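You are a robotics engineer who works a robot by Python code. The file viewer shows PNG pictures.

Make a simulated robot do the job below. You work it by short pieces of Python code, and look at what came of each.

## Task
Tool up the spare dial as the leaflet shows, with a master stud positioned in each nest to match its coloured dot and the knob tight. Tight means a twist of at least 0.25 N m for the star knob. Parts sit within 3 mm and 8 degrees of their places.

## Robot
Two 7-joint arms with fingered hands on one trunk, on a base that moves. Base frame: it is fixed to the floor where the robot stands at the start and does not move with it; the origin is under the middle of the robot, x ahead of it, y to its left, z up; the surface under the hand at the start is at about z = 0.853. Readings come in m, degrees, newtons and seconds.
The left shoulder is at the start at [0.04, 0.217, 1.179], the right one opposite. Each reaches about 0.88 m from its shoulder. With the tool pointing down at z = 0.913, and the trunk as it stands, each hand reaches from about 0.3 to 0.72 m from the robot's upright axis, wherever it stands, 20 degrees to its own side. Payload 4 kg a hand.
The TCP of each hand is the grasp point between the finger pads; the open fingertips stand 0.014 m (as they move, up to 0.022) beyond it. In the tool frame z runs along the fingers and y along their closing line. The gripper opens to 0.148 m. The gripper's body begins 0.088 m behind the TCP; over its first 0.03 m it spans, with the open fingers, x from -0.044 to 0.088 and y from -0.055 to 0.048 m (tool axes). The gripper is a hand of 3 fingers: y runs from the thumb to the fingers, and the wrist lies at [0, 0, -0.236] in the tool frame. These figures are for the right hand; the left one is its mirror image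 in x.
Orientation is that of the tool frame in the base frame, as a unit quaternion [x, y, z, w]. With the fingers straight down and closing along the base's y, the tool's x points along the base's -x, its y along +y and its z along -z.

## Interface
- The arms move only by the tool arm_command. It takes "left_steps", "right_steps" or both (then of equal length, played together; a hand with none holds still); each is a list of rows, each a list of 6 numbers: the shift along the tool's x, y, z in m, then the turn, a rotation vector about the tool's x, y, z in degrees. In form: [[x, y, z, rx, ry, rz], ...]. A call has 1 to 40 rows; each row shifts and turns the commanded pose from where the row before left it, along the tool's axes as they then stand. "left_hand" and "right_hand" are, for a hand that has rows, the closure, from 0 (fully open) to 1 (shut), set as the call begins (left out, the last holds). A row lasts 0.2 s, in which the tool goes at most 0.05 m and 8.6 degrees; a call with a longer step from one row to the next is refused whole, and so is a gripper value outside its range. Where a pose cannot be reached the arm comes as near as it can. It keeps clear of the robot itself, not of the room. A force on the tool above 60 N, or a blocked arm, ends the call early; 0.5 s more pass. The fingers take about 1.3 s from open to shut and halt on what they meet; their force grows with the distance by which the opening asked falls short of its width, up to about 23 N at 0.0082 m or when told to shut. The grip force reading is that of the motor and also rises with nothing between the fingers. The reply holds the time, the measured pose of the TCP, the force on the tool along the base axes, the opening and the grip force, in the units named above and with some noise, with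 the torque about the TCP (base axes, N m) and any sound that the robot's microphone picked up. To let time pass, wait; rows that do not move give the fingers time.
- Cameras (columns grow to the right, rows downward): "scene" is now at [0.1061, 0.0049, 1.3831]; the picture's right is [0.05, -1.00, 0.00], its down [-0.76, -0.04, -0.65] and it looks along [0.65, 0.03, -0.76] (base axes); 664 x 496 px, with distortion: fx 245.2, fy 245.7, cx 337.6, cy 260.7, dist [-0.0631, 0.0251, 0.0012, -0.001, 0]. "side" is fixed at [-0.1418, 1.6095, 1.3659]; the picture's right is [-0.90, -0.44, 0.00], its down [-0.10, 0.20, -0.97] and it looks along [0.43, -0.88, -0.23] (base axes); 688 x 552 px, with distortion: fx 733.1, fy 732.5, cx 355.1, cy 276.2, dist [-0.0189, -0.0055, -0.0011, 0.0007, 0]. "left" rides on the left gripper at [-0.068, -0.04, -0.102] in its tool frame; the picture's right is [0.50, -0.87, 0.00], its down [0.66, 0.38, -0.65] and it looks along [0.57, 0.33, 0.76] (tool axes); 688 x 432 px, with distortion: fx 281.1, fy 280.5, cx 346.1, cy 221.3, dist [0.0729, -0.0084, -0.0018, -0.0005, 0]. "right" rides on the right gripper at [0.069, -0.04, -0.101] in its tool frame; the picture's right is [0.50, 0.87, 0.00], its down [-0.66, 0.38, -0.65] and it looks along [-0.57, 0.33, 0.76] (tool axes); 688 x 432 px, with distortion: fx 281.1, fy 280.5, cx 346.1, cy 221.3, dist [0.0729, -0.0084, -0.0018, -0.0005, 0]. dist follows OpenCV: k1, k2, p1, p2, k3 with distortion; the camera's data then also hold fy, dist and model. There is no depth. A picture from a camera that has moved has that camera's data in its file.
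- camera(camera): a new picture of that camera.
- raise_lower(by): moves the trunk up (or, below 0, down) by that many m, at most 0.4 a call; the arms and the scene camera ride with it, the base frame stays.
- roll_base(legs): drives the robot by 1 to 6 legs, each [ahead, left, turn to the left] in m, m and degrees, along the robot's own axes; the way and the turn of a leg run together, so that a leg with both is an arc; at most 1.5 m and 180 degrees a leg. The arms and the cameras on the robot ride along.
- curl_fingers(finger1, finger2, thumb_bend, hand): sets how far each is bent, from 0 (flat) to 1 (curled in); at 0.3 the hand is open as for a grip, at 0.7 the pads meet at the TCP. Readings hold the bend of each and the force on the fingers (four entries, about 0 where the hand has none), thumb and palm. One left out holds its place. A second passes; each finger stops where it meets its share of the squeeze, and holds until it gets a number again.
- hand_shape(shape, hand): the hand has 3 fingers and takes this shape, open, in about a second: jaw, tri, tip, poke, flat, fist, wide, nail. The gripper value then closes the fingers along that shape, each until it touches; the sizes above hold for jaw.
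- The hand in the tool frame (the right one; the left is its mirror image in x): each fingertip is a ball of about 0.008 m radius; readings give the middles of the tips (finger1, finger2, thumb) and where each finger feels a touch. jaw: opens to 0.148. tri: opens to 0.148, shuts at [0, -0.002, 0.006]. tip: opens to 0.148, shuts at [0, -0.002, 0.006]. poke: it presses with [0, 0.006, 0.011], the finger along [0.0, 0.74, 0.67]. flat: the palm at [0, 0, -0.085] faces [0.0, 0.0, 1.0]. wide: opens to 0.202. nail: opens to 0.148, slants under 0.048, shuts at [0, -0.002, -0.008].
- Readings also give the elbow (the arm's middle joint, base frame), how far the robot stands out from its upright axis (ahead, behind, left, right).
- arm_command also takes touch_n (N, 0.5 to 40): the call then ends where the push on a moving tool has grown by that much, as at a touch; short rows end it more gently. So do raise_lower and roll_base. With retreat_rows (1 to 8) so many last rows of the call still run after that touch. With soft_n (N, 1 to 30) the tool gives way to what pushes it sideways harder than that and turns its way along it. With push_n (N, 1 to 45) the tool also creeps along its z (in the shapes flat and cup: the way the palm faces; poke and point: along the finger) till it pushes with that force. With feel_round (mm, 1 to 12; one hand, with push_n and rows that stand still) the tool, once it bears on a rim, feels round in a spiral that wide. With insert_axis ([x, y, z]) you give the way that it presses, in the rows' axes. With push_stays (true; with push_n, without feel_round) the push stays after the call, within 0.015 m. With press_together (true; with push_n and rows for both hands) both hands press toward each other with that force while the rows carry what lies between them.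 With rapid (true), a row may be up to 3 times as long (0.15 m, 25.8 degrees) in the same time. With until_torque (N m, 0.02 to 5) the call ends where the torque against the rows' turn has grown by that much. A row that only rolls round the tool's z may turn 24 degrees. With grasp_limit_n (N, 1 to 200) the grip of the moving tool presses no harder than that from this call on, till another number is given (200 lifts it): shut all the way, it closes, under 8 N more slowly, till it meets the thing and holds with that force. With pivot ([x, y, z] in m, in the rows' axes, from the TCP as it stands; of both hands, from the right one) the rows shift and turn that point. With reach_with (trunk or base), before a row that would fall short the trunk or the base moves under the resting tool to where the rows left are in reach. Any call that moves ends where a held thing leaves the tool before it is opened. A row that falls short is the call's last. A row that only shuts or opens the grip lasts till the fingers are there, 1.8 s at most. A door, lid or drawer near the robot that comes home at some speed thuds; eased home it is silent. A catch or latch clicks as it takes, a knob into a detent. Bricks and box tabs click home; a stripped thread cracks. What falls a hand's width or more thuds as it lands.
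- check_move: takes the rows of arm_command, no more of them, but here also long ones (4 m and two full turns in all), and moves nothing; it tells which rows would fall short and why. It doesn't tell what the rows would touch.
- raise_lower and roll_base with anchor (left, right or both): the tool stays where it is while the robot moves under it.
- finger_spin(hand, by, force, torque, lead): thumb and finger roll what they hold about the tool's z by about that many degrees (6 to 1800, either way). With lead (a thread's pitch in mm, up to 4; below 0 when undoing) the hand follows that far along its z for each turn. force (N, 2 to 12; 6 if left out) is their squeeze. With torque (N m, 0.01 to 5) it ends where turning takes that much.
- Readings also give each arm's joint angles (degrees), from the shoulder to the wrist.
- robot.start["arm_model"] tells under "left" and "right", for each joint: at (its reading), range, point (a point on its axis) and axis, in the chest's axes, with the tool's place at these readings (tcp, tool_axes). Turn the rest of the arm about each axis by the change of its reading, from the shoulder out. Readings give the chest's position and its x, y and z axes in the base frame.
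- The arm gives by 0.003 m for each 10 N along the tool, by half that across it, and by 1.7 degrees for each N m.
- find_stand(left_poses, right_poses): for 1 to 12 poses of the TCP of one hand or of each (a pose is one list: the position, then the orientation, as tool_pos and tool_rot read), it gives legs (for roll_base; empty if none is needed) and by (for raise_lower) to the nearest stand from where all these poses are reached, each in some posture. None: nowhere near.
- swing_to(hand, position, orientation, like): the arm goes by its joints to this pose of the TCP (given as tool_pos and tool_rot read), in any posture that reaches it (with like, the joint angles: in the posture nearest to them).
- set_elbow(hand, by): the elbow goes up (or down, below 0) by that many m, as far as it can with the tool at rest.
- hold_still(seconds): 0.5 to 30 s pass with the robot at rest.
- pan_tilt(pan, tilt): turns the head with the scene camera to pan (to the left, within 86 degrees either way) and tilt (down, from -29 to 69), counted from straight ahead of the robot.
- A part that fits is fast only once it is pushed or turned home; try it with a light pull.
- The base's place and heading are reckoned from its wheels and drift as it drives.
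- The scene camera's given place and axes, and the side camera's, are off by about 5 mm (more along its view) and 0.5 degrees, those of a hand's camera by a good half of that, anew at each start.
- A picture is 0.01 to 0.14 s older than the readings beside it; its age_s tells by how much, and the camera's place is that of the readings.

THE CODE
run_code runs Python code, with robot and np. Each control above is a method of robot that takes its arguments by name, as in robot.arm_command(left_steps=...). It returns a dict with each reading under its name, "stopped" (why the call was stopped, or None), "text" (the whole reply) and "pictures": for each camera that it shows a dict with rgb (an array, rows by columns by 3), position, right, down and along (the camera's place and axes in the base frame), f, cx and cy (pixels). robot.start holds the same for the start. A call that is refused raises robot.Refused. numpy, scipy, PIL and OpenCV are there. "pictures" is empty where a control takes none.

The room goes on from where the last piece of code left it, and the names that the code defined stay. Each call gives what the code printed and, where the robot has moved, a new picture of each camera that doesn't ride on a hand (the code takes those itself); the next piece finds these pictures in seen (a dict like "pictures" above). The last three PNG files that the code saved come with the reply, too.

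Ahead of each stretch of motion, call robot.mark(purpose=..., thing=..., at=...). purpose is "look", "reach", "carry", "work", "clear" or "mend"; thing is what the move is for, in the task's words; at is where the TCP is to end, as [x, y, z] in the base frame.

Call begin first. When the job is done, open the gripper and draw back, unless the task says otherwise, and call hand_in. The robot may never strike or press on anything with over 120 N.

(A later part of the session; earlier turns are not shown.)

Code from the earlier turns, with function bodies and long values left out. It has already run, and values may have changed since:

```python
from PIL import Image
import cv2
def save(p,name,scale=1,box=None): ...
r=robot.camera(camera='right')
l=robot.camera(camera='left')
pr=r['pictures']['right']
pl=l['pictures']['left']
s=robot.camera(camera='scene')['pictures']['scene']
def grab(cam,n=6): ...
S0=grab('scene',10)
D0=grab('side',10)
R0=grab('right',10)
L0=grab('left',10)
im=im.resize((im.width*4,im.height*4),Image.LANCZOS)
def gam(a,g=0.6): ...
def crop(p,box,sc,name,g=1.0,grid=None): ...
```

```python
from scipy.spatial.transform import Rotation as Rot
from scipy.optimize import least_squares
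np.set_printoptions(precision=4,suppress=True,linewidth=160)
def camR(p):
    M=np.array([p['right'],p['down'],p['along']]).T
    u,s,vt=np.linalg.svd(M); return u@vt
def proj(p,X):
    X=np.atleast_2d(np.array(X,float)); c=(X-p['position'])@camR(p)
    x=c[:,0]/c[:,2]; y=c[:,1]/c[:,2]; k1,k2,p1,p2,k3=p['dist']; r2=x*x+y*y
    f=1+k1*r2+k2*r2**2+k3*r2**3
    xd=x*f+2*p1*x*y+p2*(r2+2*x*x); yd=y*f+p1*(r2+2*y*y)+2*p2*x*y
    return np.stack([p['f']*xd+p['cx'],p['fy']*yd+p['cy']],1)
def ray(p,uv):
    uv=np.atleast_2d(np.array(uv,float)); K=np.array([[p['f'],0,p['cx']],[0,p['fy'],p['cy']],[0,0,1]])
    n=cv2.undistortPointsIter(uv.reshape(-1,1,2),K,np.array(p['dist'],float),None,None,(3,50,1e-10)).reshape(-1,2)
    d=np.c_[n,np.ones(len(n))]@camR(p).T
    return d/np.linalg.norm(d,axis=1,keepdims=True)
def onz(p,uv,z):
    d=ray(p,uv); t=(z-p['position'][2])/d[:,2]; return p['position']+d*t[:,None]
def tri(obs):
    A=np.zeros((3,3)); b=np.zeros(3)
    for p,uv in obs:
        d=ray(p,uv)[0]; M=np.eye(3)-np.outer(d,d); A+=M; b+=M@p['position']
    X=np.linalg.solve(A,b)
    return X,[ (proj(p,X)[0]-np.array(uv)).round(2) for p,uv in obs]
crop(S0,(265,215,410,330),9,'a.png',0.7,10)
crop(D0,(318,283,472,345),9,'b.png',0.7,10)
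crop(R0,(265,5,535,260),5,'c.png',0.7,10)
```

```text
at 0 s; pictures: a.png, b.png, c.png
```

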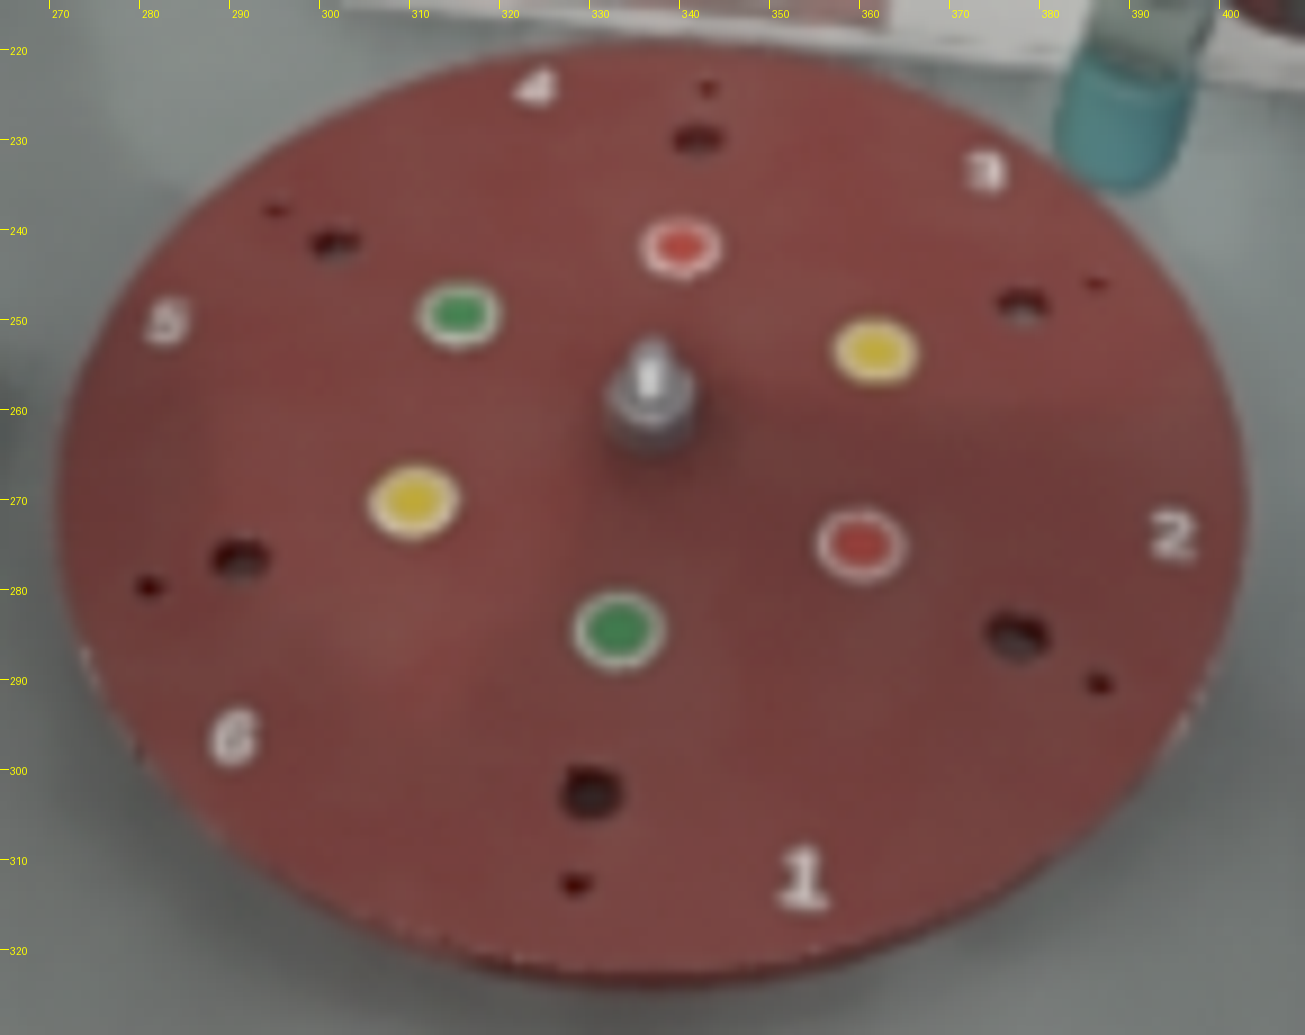

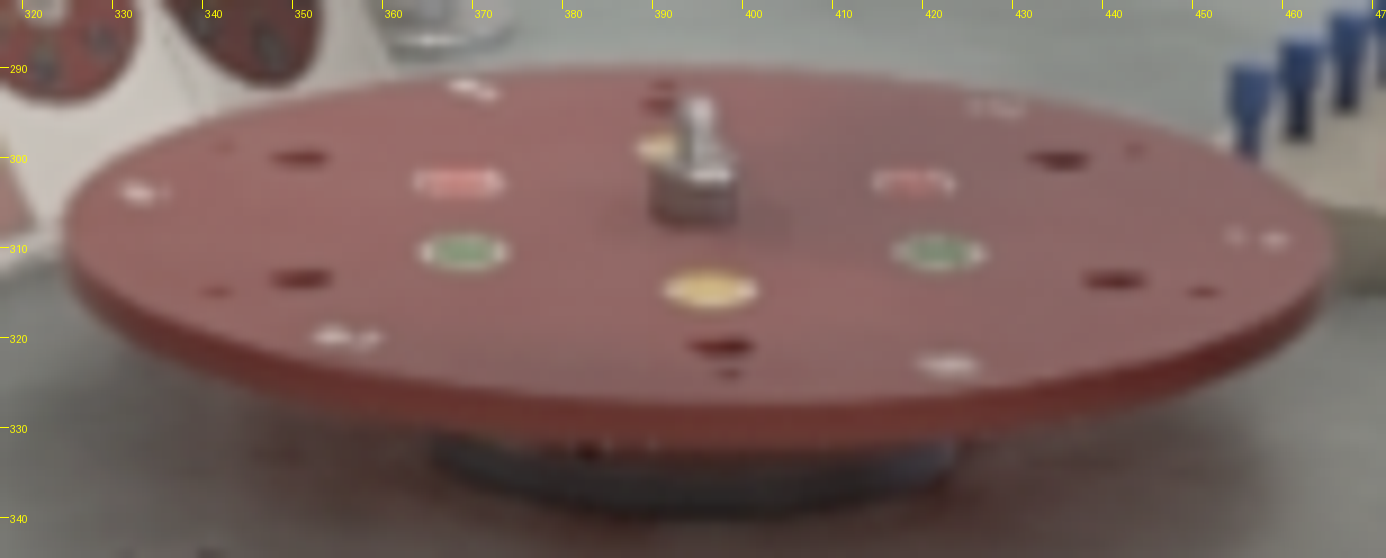

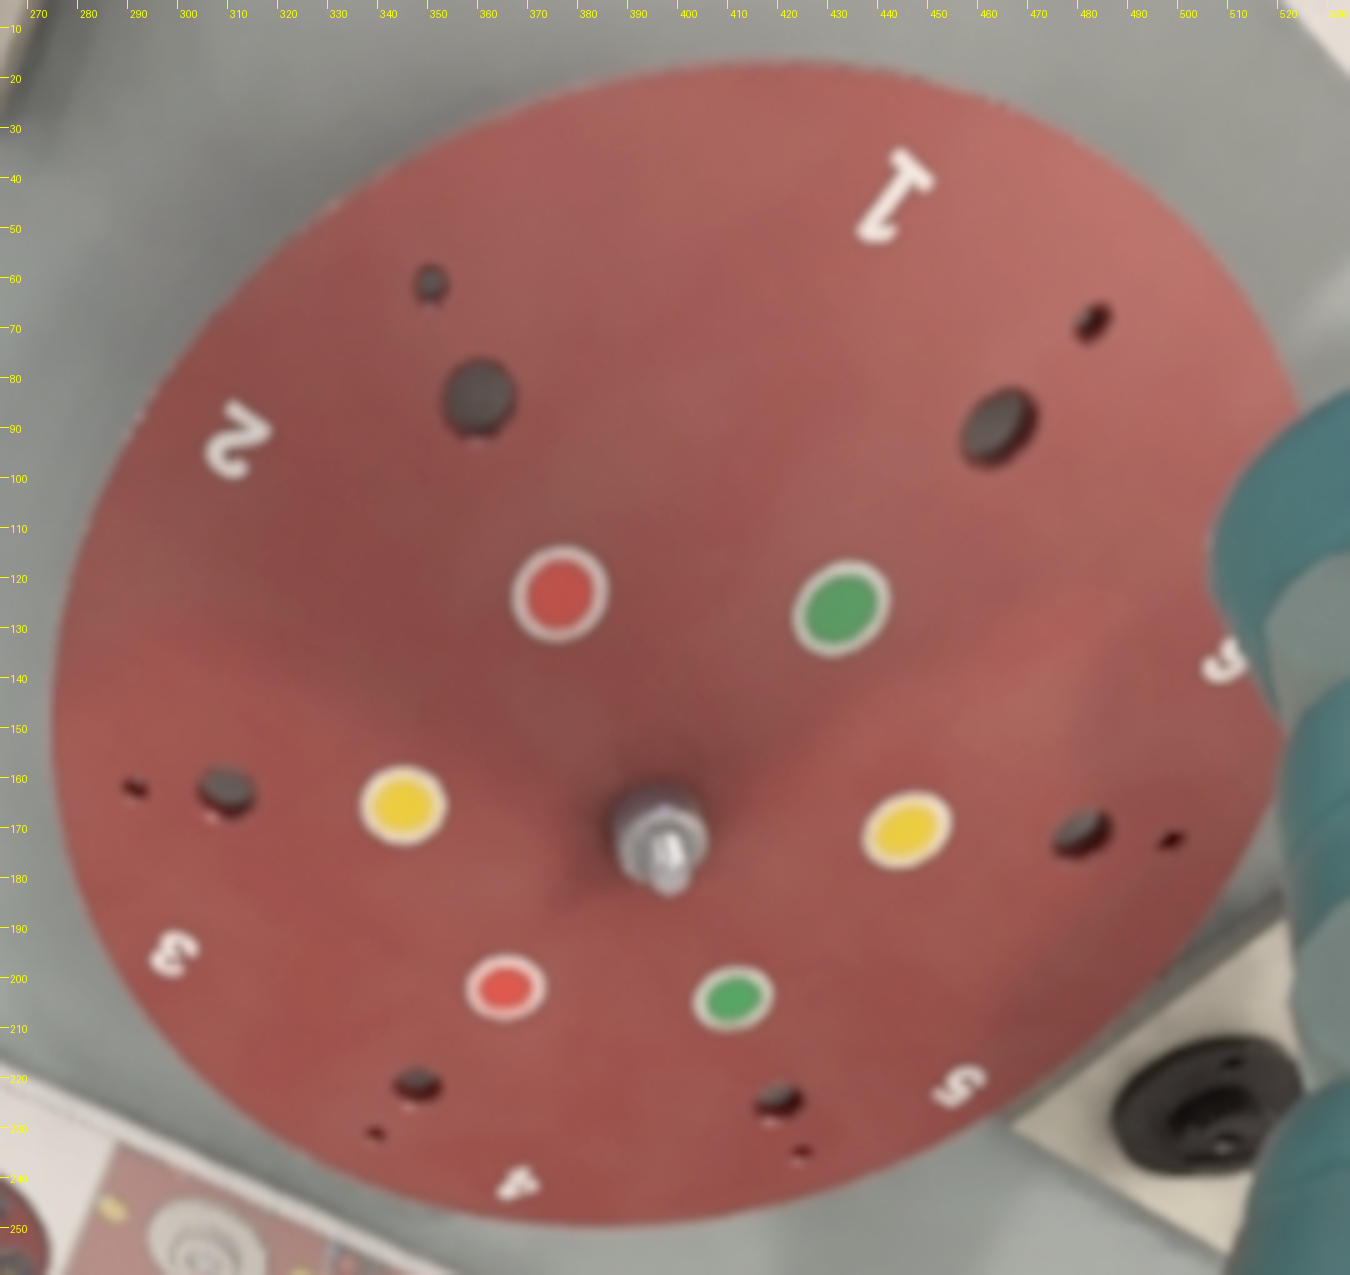

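```python
crop(S0,(138,238,272,318),10,'a.png',0.55,10)
ims=[crop(S0,(275,180,303,206),14,None,0.55,10),crop(D0,(205,314,235,342),14,None,0.55,10),crop(R0,(358,292,390,322),14,None,0.55,10),
crop(S0,(434,202,472,232),12,None,0.8,10),crop(D0,(350,272,380,298),14,None,0.8,10),crop(R0,(52,140,95,185),10,None,0.8,10)]
def mosaic(ims,name,nc=3):
    w=max(i.width for i in ims); h=max(i.height for i in ims); nr=(len(ims)+nc-1)//nc
    M=Image.new('RGB',(w*nc,h*nr))
    for k,i in enumerate(ims): M.paste(i,((k%nc)*w,(k//nc)*h))
    M.save(name); print('cell',w,h)
mosaic(ims,'b.png')
mosaic([crop(L0,(470,5,650,90),7,None,0.7,10),crop(D0,(445,268,520,322),14,None,0.7,10)],'c.png',1)
```

```text
cell 456 450
cell 1260 756
at 0 s; pictures: a.png, b.png, c.png
```

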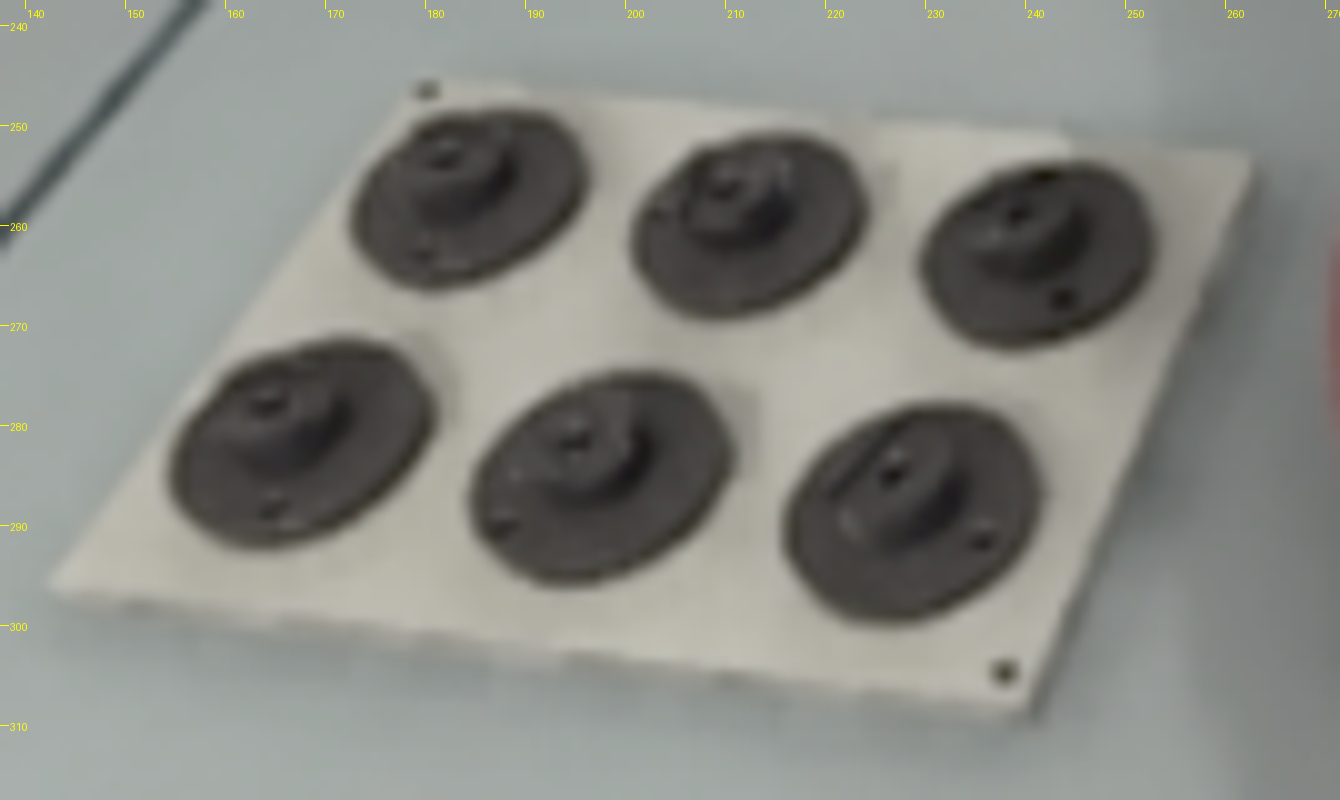

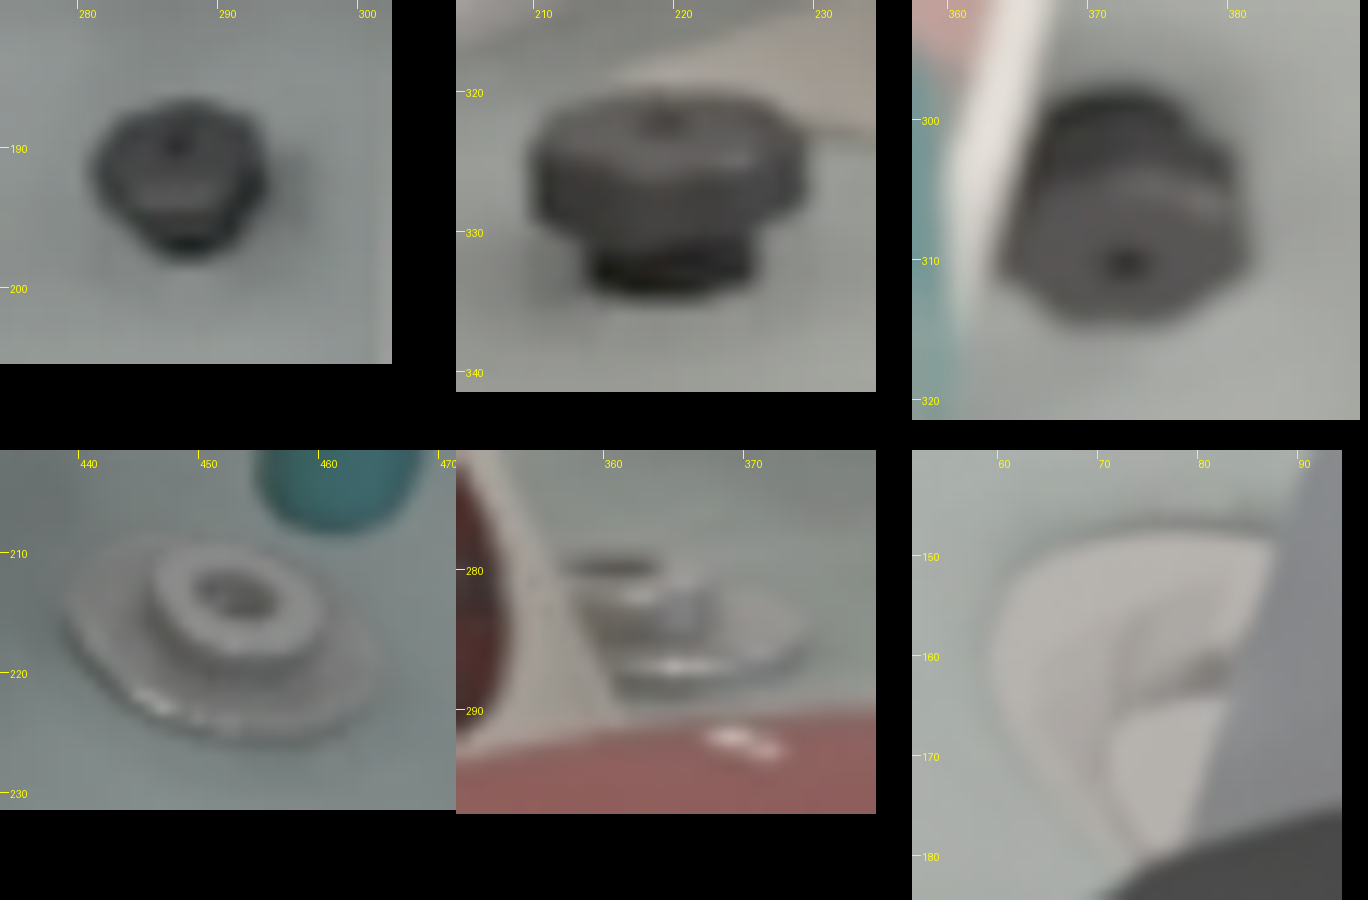

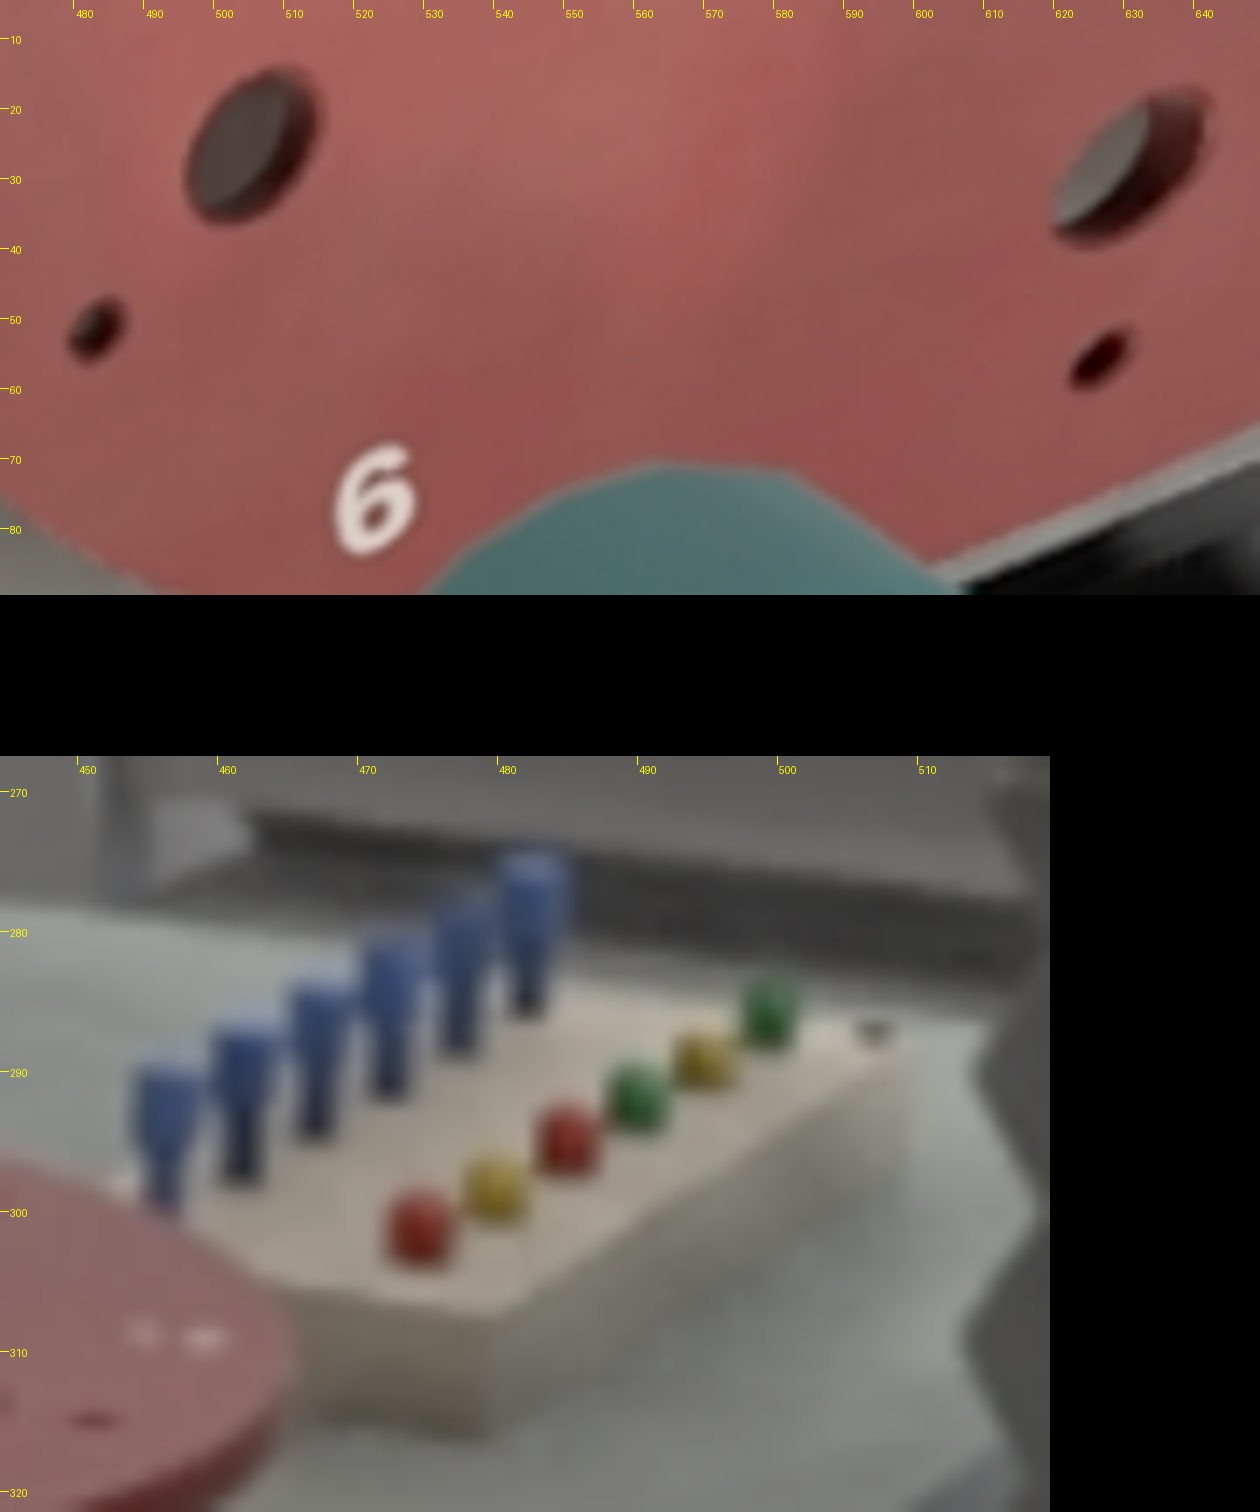

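```python
def px(box,sc,d): return {k:np.array([box[0]+v[0]/sc-.5,box[1]+v[1]/sc-.5]) for k,v in d.items()}
def lab(pre,l): return {pre+str(i+1):v for i,v in enumerate(l) if v is not None}
oS=px((265,215),9,{**lab('dot',[(619,630),(861,545),(876,351),(681,247),(459,315),(414,502)]),**lab('big',[(591,793),(1017,635),(1022,305),(698,140),(335,245),(241,560)]),**lab('sm',[(576,884),(1099,684),(1096,284),(708,89),(276,211),(150,587)])})
oD=px((318,283),9,{**lab('dot',[(938,253),(914,182),None,(459,182),(463,252),(711,289)]),**lab('big',[(1114,280),(1059,160),None,(300,158),(301,279),(720,346)]),**lab('sm',[(1203,291),(1134,151),(664,86),(223,147),(216,292),(729,373)])})
oR=px((265,5),5,{**lab('dot',[(841,608),(560,594),(403,805),(506,987),(733,998),(907,830)]),**lab('big',[(999,427),(479,398),(227,792),(417,1085),(778,1100),(1082,834)]),**lab('sm',[(1092,322),(431,284),(135,788),(376,1133),(802,1152),(1171,840)]),'tFR':(1010,1127),'pC':(1232,1062)})
oL=px((470,5),7,{'big6':(252,146),'sm6':(97,330),'big1':(1130,167),'sm1':(1101,358)})
oL.update(px((160,0),6,{'cA':(319,705),'cB':(650,517),'cC':(1030,292),'cD':(580,1025),'cE':(880,882),'cF':(1219,716),'pA':(425,781),'pC':(1149,341),'pD':(675,1062),'pF':(1328,683),'pB':(577,576),'pE':(879,956),'s1':(62,573),'s2':(1438,762),'tNL':(574,1183),'tNR':(1476,768)}))
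oS.update(px((138,238),10,{'cA':(446,159),'cB':(726,189),'cC':(1019,213),'cD':(269,404),'cE':(577,440),'cF':(893,472),'pA':(425,252),'pB':(657,215),'pC':(1063,299),'pD':(272,510),'pE':(500,528),'pF':(983,541),'s1':(427,91),'s2':(1004,671),'tNL':(47,590),'tNR':(1030,712),'tFR':(1258,155)}))
oD.update(px((250,335),9,{'cA':(352,352),'cC':(787,120),'cD':(712,425),'pA':(462,418),'pB':(538,320),'pC':(892,159),'pD':(833,487),'pE':(975,387),'pF':(1202,210),'s1':(87,461),'s2':(1354,243),'tNL':(792,648),'tNR':(1395,255)}))
oS.update(px((275,180),14,{'knob':(177,146)})); oD.update(px((205,314),14,{'knob':(206,122)})); oR.update(px((358,292),14,{'knob':(214,263)}))
oS.update(px((415,280),11,{'u1':(124,135),'u2':(1305,592),**lab('pin',[(247,135),(434,153),(617,174),(800,188),(987,206),(1173,227)])}))
oD.update(px((445,268),14,{'u2':(874,275),**lab('pin',[(168,312),(245,270),(322,230),(394,188),(466,145),(534,102)])}))
oR['u1']=np.array([513/2-.5,41/2-.5])
def corr(p,c):
    q=dict(p); R=camR(p); R2=R@Rot.from_rotvec(c[3:6]).as_matrix()
    q['position']=p['position']+R@c[:3]; q['right'],q['down'],q['along']=R2.T; return q
def dialpts(d):
    o={}
    for i in range(6):
        a=d[3]+i*np.pi/3; u=np.array([np.cos(a),np.sin(a),0])
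        for n,r in zip(('dot','big','sm'),d[4:7]): o[n+str(i+1)]=d[:3]+r*u
    return o
views=[('scene',S0,oS),('side',D0,oD),('right',R0,oR),('left',L0,oL)]
cams=['scene','side','right','left']
sig={'scene':(.004,.4),'side':(.004,.4),'right':(.002,.22),'left':(.002,.22)}
free=sorted({k for v in views for k in v[2] if k[:2] not in('do','bi','sm')})
X0={k:tri([(p,o[k]) for c,p,o in views if k in o])[0] for k in free}
def unpack(x): return {c:x[6*i:6*i+6] for i,c in enumerate(cams)},x[24:31],{k:x[31+3*i:34+3*i] for i,k in enumerate(free)}
def res(x):
    C,d,P=unpack(x); P={**P,**dialpts(d)}; r=[]
    for c,p,o in views:
        ks=list(o); r.append(((proj(corr(p,C[c]),[P[k] for k in ks])-np.array([o[k] for k in ks]))/0.3).ravel())
    for c in cams: r+= [C[c][:3]/sig[c][0],C[c][3:]/np.radians(sig[c][1])]
    for g in (['c'+n for n in 'ABCDEF'],['p'+n for n in 'ABCDEF'],['tNL','tNR','tFR'],['pin%d'%i for i in range(1,7)]):
        z=np.array([P[k][2] for k in g]); r.append((z-z.mean())/0.0002)
    return np.concatenate(r)
x0=np.r_[np.zeros(24),[.52,.03,.89,np.pi,.06,.1,.12],np.concatenate([X0[k] for k in free])]
sol=least_squares(res,x0,loss='soft_l1',x_scale=0.001)
C,dial,P=unpack(sol.x)
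print('rms',np.sqrt(np.mean(res(sol.x)**2)))
for c in cams: print(c,C[c][:3]*1000,np.degrees(C[c][3:]))
print(dial,np.degrees(dial[3]))
cov=np.linalg.inv(sol.jac.T@sol.jac); print(np.sqrt(np.diag(cov))[24:31])
for k in free: print(k,P[k])
for n in 'ABCDEF':
    v=P['p'+n]-P['c'+n]; print(n,np.hypot(*v[:2]),np.degrees(np.arctan2(v[1],v[0])))
```

```text
rms 0.5310669616097743
scene [ 2.1118 -1.6677 -1.1118] [ 0.1013 -0.2601 -0.2671]
side [ 2.0415 -0.3291 -0.2755] [ 0.2698  0.127  -0.1246]
right [ 0.378   1.8604 -1.1349] [-0.0192  0.0529  0.0973]
left [-0.1569 -2.2109  2.6997] [ 0.23   -0.1976  0.2596]
[0.5153 0.0276 0.9012 3.0753 0.072  0.1217 0.1472] 176.20295340545812
[0.0019 0.0017 0.0022 0.0023 0.0003 0.0004 0.0004]
cA [0.5444 0.4746 0.8748]
cB [0.5381 0.3867 0.8748]
cC [0.5322 0.2987 0.8749]
cD [0.4565 0.4806 0.8748]
cE [0.4506 0.3925 0.8748]
cF [0.4448 0.3046 0.8749]
knob [0.8828 0.2338 0.8681]
pA [0.5192 0.4739 0.8631]
pB [0.5357 0.4122 0.863 ]
pC [0.512  0.284  0.8631]
pD [0.4319 0.4737 0.863 ]
pE [0.4303 0.4091 0.863 ]
pF [0.4341 0.2815 0.863 ]
pin1 [ 0.4387 -0.2158  0.8977]
pin2 [ 0.4362 -0.256   0.8977]
pin3 [ 0.4329 -0.2951  0.8977]
pin4 [ 0.4308 -0.3347  0.8977]
pin5 [ 0.4282 -0.3749  0.8977]
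pin6 [ 0.4251 -0.4143  0.8977]
s1 [0.5884 0.5117 0.8549]
s2 [0.4014 0.2677 0.8553]
tFR [0.5785 0.2498 0.852 ]
tNL [0.4112 0.5313 0.852 ]
tNR [0.3938 0.2605 0.8518]
u1 [ 0.4584 -0.2005  0.8667]
u2 [ 0.3568 -0.4308  0.8669]
A 0.025218009361381265 -178.5022987969901
B 0.025631209900316393 95.44659284826972
C 0.02499279586805721 -143.9332754869263
D 0.025541957386363216 -164.36770689823155
E 0.026236121478204224 140.7055415286443
F 0.025420936957416405 -114.70085988505815
at 0 s; pictures: none, as the robot has not moved
```

```python
Sc,Dc,Rc,Lc=[corr(p,C[c]) for c,p,o in views]
def circ(c,r,z=None,n=90):
    a=np.linspace(0,2*np.pi,n); return np.c_[c[0]+r*np.cos(a),c[1]+r*np.sin(a),np.full(n,c[2] if z is None else z)]
def overlay(p,box,sc,curves,name=None,g=0.6):
    from PIL import ImageDraw
    box=tuple(int(b) for b in box)
    im=crop(p,box,sc,None,g,10); d=ImageDraw.Draw(im)
    cols=[(0,255,0),(255,0,0),(0,255,255),(255,0,255),(255,255,0)]
    for i,cv in enumerate(curves):
        uv=(proj(p,cv)-np.array(box[:2])+.5)*sc
        for u in uv: d.ellipse([u[0]-.8,u[1]-.8,u[0]+.8,u[1]+.8],fill=cols[i%5])
    if name: im.save(name)
    return im
cv=[]
for n in 'ABCDEF':
    c=P['c'+n]; cv+=[circ(c,.033,.863),circ(c,.033,.852),circ(c,.015,.881,40),circ(c,.015,.863,40),circ(P['p'+n],.004,None,16)]
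overlay(Lc,(160,0,410,205),6,cv,'a.png'); overlay(Dc,(250,335,410,420),9,cv,'b.png')
zt=.842
print('front edge',onz(Sc,[(90,322),(604,387)],zt)); print('back',onz(Sc,[(212,174),(502,193)],zt))
print('leaflet bottom',onz(Sc,[(303,215),(426,226)],zt+.002))
print('leaflet TL',tri([(Sc,(306,119)),(Dc,(215+75/8,195+190/8))]))
print('leaflet BL',tri([(Sc,(303,215)),(Dc,(215+490/8,195+1090/8))]))
print('cap',tri([(Sc,(434+237/12-.5,202+(596-450)/12-.5)),(Dc,(350+(606-456)/14-.5,272+(567-450)/14-.5))]))
print('spindle top',tri([(Sc,(265+652/9-.5,215+355/9-.5)),(Dc,(318+698/9-.5,283+100/9-.5)),(Rc,(265+671/5-.5,5+875/5-.5))]))
print('other knobs',onz(Sc,[(87,266),(59,292)],.86))
for z in (.9,1.0,1.05,1.1): print('column front',z,onz(Sc,[(335,358)],z))
print(robot.find_stand(left_poses=[[.883,.234,.865,0,1,0,0]])['text'])
print(robot.find_stand(right_poses=[[.73,-.33,.865,0,1,0,0]])['text'])
```

```text
front edge [[ 0.3373  0.6295  0.842 ]
 [ 0.2576 -0.5449  0.842 ]]
back [[ 1.0283  0.5951  0.842 ]
 [ 0.9586 -0.6025  0.842 ]]
leaflet bottom [[ 0.7686  0.16    0.844 ]
 [ 0.7364 -0.2575  0.844 ]]
leaflet TL (array([0.9195, 0.1467, 1.1035]), [array([-0.02, -0.22]), array([0.08, 0.23])])
leaflet BL (array([0.7698, 0.1603, 0.8417]), [array([0.03, 0.3 ]), array([-0.26, -0.34])])
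cap (array([ 0.7905, -0.3579,  0.8585]), [array([-0.  , -0.01]), array([0.01, 0.01])])
spindle top (array([0.5144, 0.0271, 0.9332]), [array([ 0.08, -0.22]), array([0.09, 0.16]), array([ 0.19, -0.05])])
other knobs [[0.4952 0.7447 0.86  ]
 [0.4068 0.7523 0.86  ]]
column front 0.9 [[0.2706 0.017  0.9   ]]
column front 1.0 [[0.2368 0.0141 1.    ]]
column front 1.05 [[0.2199 0.0126 1.05  ]]
column front 1.1 [[0.2031 0.0112 1.1   ]]
legs: [[0.15, 0.225, 0.0], [0.0, 0.0, -90.0]]
by: -0.1
legs: [[0.075, 0.0, 0.0], [0.0, 0.0, 60.0]]
by: -0.1
at 0 s; pictures: scene, side, a.png, b.png
```

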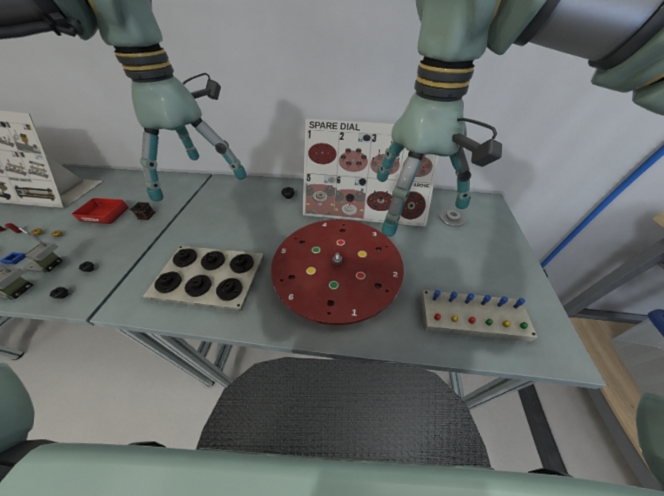

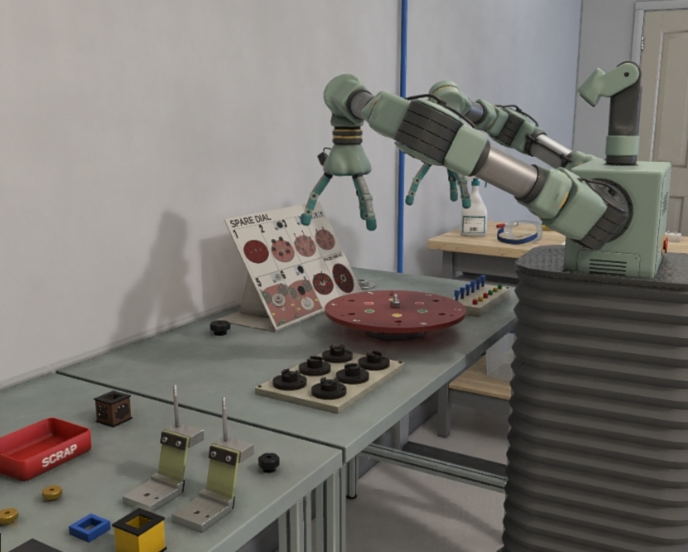

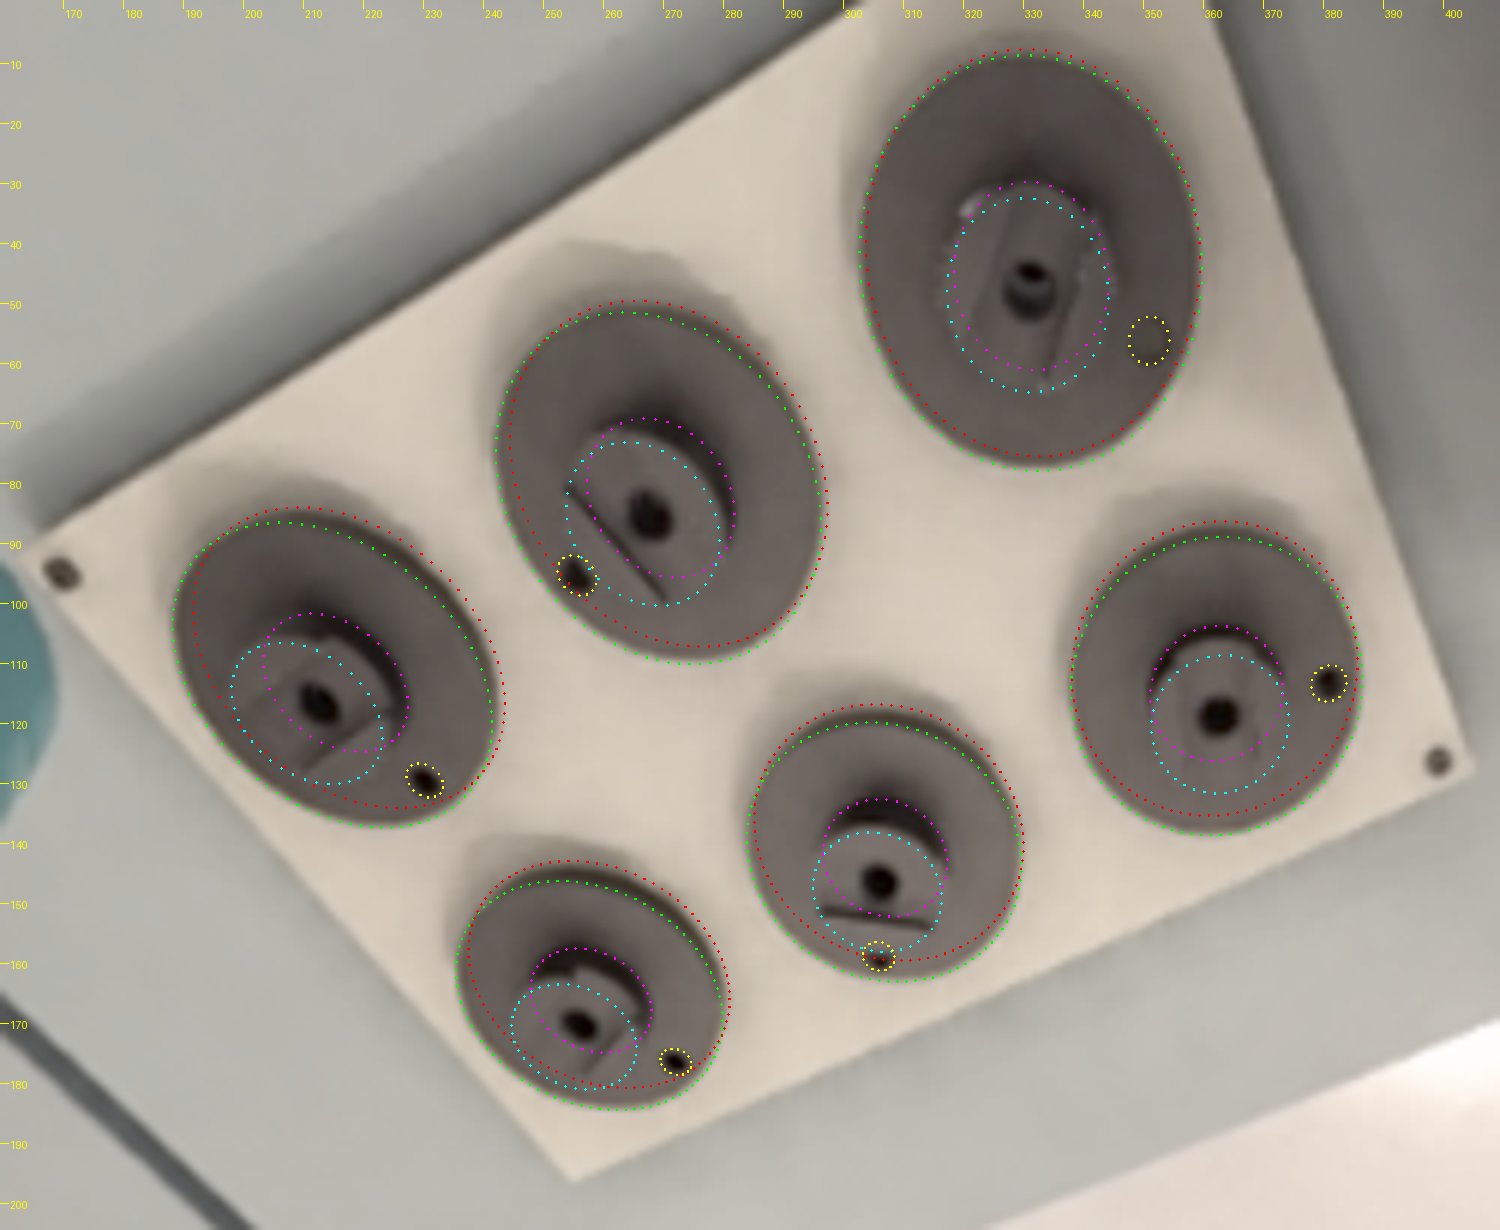

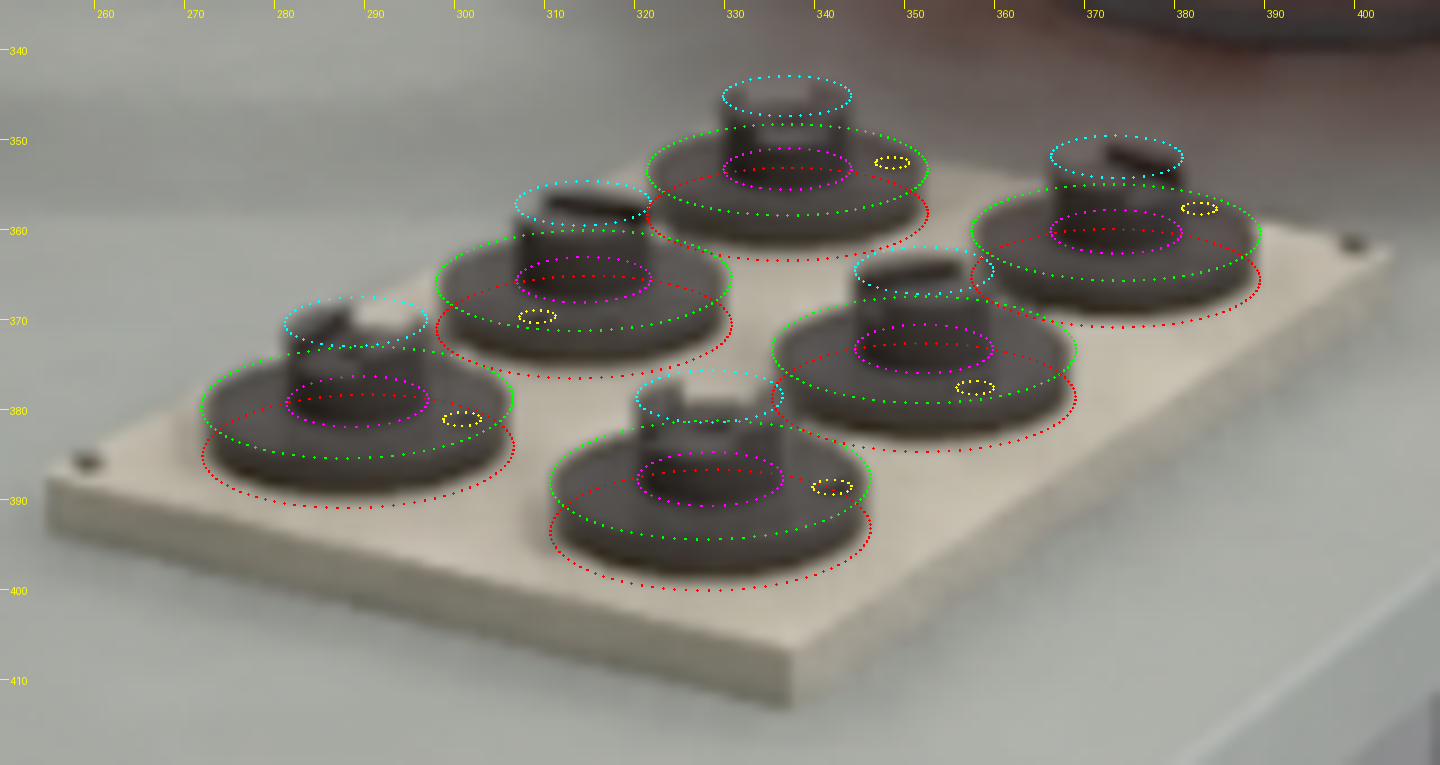

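```python
R00=np.diag([-1.,1,-1])
def Ryaw(y): return Rot.from_euler('z',y,degrees=True).as_matrix()@R00
last=dict(robot.start)
YAW={'left':0.,'right':0.}
def pose(h,r=None):
    r=r or last; return np.array(r[h+'_tool_pos'],float),Rot.from_quat(r[h+'_tool_rot']).as_matrix()
def yaw_of(h,r=None):
    R=pose(h,r)[1]@R00; y=np.degrees(np.arctan2(R[1,0]-R[0,1],R[0,0]+R[1,1])); return YAW[h]+(y-YAW[h]+180)%360-180
def curve(h,wps,rad=0.03):
    p0,_=pose(h); W=[np.r_[p0,yaw_of(h)]]+[np.array(w,float) for w in wps]
    pts=[W[0]]
    for i in range(1,len(W)-1):
        a,b,c=W[i-1],W[i],W[i+1]
        fa=min(.5 if i>1 else .6,rad/max(np.linalg.norm((b-a)[:3]),1e-6)); fc=min(.5 if i<len(W)-2 else .6,rad/max(np.linalg.norm((c-b)[:3]),1e-6))
        A=b+(a-b)*fa; Cc=b+(c-b)*fc
        for t in np.linspace(0,1,12): pts.append((1-t)**2*A+2*t*(1-t)*b+t*t*Cc)
    pts.append(W[-1]); return np.array(pts)
def sample(pts,v=0.04,w=8.0,n=None):
    d=np.diff(pts,axis=0); ds=np.maximum(np.linalg.norm(d[:,:3],axis=1)/v,np.abs(d[:,3])/w)+1e-9
    s=np.r_[0,np.cumsum(ds)]; n0=int(np.ceil(s[-1]+1.6)) if s[-1]>1 else 2
    n=max(n or 0,n0); wt=np.ones(n)
    if n>=4: wt[0]=.45; wt[1]=.9; wt[-2]=.75; wt[-1]=.33
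    t=np.r_[0,np.cumsum(wt)]/wt.sum()*s[-1]
    return np.stack([np.interp(t,s,pts[:,k]) for k in range(4)],1)
def torows(h,Q,level=True):
    p0,R0=pose(h); E=Rot.from_matrix(R0@Ryaw(Q[0,3]).T).as_rotvec(); n=len(Q)-1; rows=[]
    Rs=[Rot.from_rotvec(E*((1-i/n) if level else 1)).as_matrix()@Ryaw(Q[i,3]) for i in range(n+1)]
    for i in range(n):
        rows.append([float(x) for x in np.r_[Rs[i].T@(Q[i+1,:3]-Q[i,:3]),np.degrees(Rot.from_matrix(Rs[i].T@Rs[i+1]).as_rotvec())]])
    return rows
def show(h,r=None):
    r=r or last; p,R=pose(h,r)
    print(h,'t',r['t'],'pos',p,'yaw %.2f'%yaw_of(h,r),'tilt',np.degrees(R[:2,2]).round(2),'F',r[h+'_force'],'M',r[h+'_moment'],'gap',r[h+'_finger_gap'],'gf',r[h+'_gripper_force'],'ff',r[h+'_finger forces'],'stop:',r['stopped'])
def extra(r):
    keys=[k+':' for k in r]; 
    for l in r['text'].split('\n'):
        if not any(l.startswith(k) for k in keys): print('  >>',l)
def upd(r):
    global last
    last=dict(last); last.update({k:v for k,v in r.items() if k!='pictures'}); extra(r); return r
def cmd(**kw): return upd(robot.arm_command(**kw))
def go(h,wps,grip=None,v=0.04,w=8.0,rad=0.03,level=True,check=False,**kw):
    Q=sample(curve(h,wps,rad),v,w); rows=torows(h,Q,level)
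    if check: print(len(rows),robot.check_move(**{h+'_steps':rows})['text']); return
    a={h+'_steps':rows}
    if grip is not None: a[h+'_hand']=float(grip)
    YAW[h]=Q[-1,3]; r=cmd(**a,**kw); show(h); return r
def go2(lw,rw,lg=None,rg=None,v=0.04,check=False,rad=0.03):
    cl,cr=curve('left',lw,rad),curve('right',rw,rad); n=max(len(sample(cl,v)),len(sample(cr,v)))-1
    Ql,Qr=sample(cl,v,n=n),sample(cr,v,n=n); a={'left_steps':torows('left',Ql),'right_steps':torows('right',Qr)}
    if check: print(n,robot.check_move(**a)['text']); return
    if lg is not None: a['left_hand']=lg
    if rg is not None: a['right_hand']=rg
    YAW['left'],YAW['right']=Ql[-1,3],Qr[-1,3]; r=cmd(**a); show('left'); show('right'); return r
lw=[[*P['cF'][:2],.96,-62]]; rw=[[.43,-.34,1.05,26]]
go2(lw,rw,check=True)
DP=dialpts(dial)
go('left',[[*P['cF'][:2],.96,-62],[*P['cF'][:2],.878,-62],[*P['cF'][:2],.99,-62]],check=True)
```

```text
10 every row is in reach
left fingertips at the last pose, as now bent (base frame): [[0.512, 0.261, 0.956], [0.446, 0.386, 0.955], [0.371, 0.266, 0.955]]
right fingertips at the last pose, as now bent (base frame): [[0.347, -0.335, 1.046], [0.474, -0.272, 1.046], [0.464, -0.414, 1.046]]
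14 every row is in reach
left fingertips at the last pose, as now bent (base frame): [[0.513, 0.261, 0.985], [0.446, 0.386, 0.985], [0.371, 0.266, 0.985]]
at 0 s; pictures: scene, side
```

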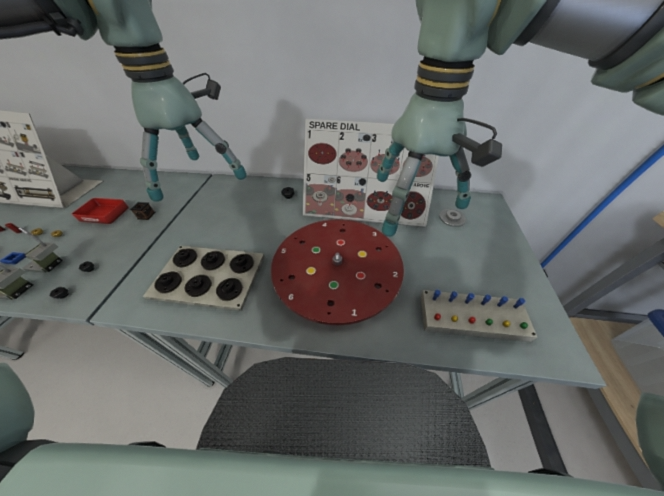

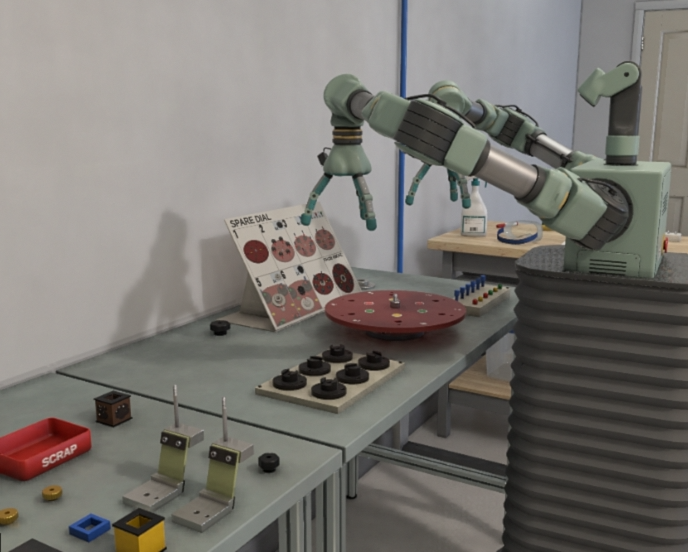

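```python
robot.mark(purpose='reach',thing='nest for station 3',at=[float(P['cF'][0]),float(P['cF'][1]),.96])
r=go2(lw,rw,lg=0.66)
print(r['left_fingertips'],r['left_joint angles'],r['right_joint angles'],r['chest position'],r['left_bend'])
L1=grab('left',6); R1=grab('right',6); S1=grab('scene',8)
save(L1,'a.png',2); save(R1,'b.png',2); crop(S1,(295,112,445,232),9,'c.png',1.0)
```

```text
left t 3.5 pos [0.4437 0.305  0.9611] yaw -62.42 tilt [-0.06 -0.1 ] F [0.0, -1.1, 0.8] M [0.0, -0.02, -0.02] gap 0.0496 gf 0.0 ff [0.0, 0.0, 0.1, 0.0, 0.0, 0.1] stop: None
right t 3.5 pos [ 0.4283 -0.341   1.0543] yaw 25.77 tilt [-0.14  0.09] F [0.6, -0.2, 0.7] M [-0.01, 0.01, 0.0] gap 0.1479 gf 0.1 ff [0.1, 0.0, 0.0, 0.0, 0.1, 0.0] stop: None
[[-0.029, 0.0174, 0.0054], [0.0281, 0.0171, 0.0061], [-0.0005, -0.0326, 0.0061]] [108.1, 57.5, -110.8, 113.4, -113.0, 97.4, -128.3] [113.0, 62.8, -99.0, 111.2, -116.7, 119.4, 72.1] [0.0045, 0.0013, 1.18] [0.56, 0.57, 0.57]
at 3 s; pictures: scene, side, a.png, b.png, c.png
```

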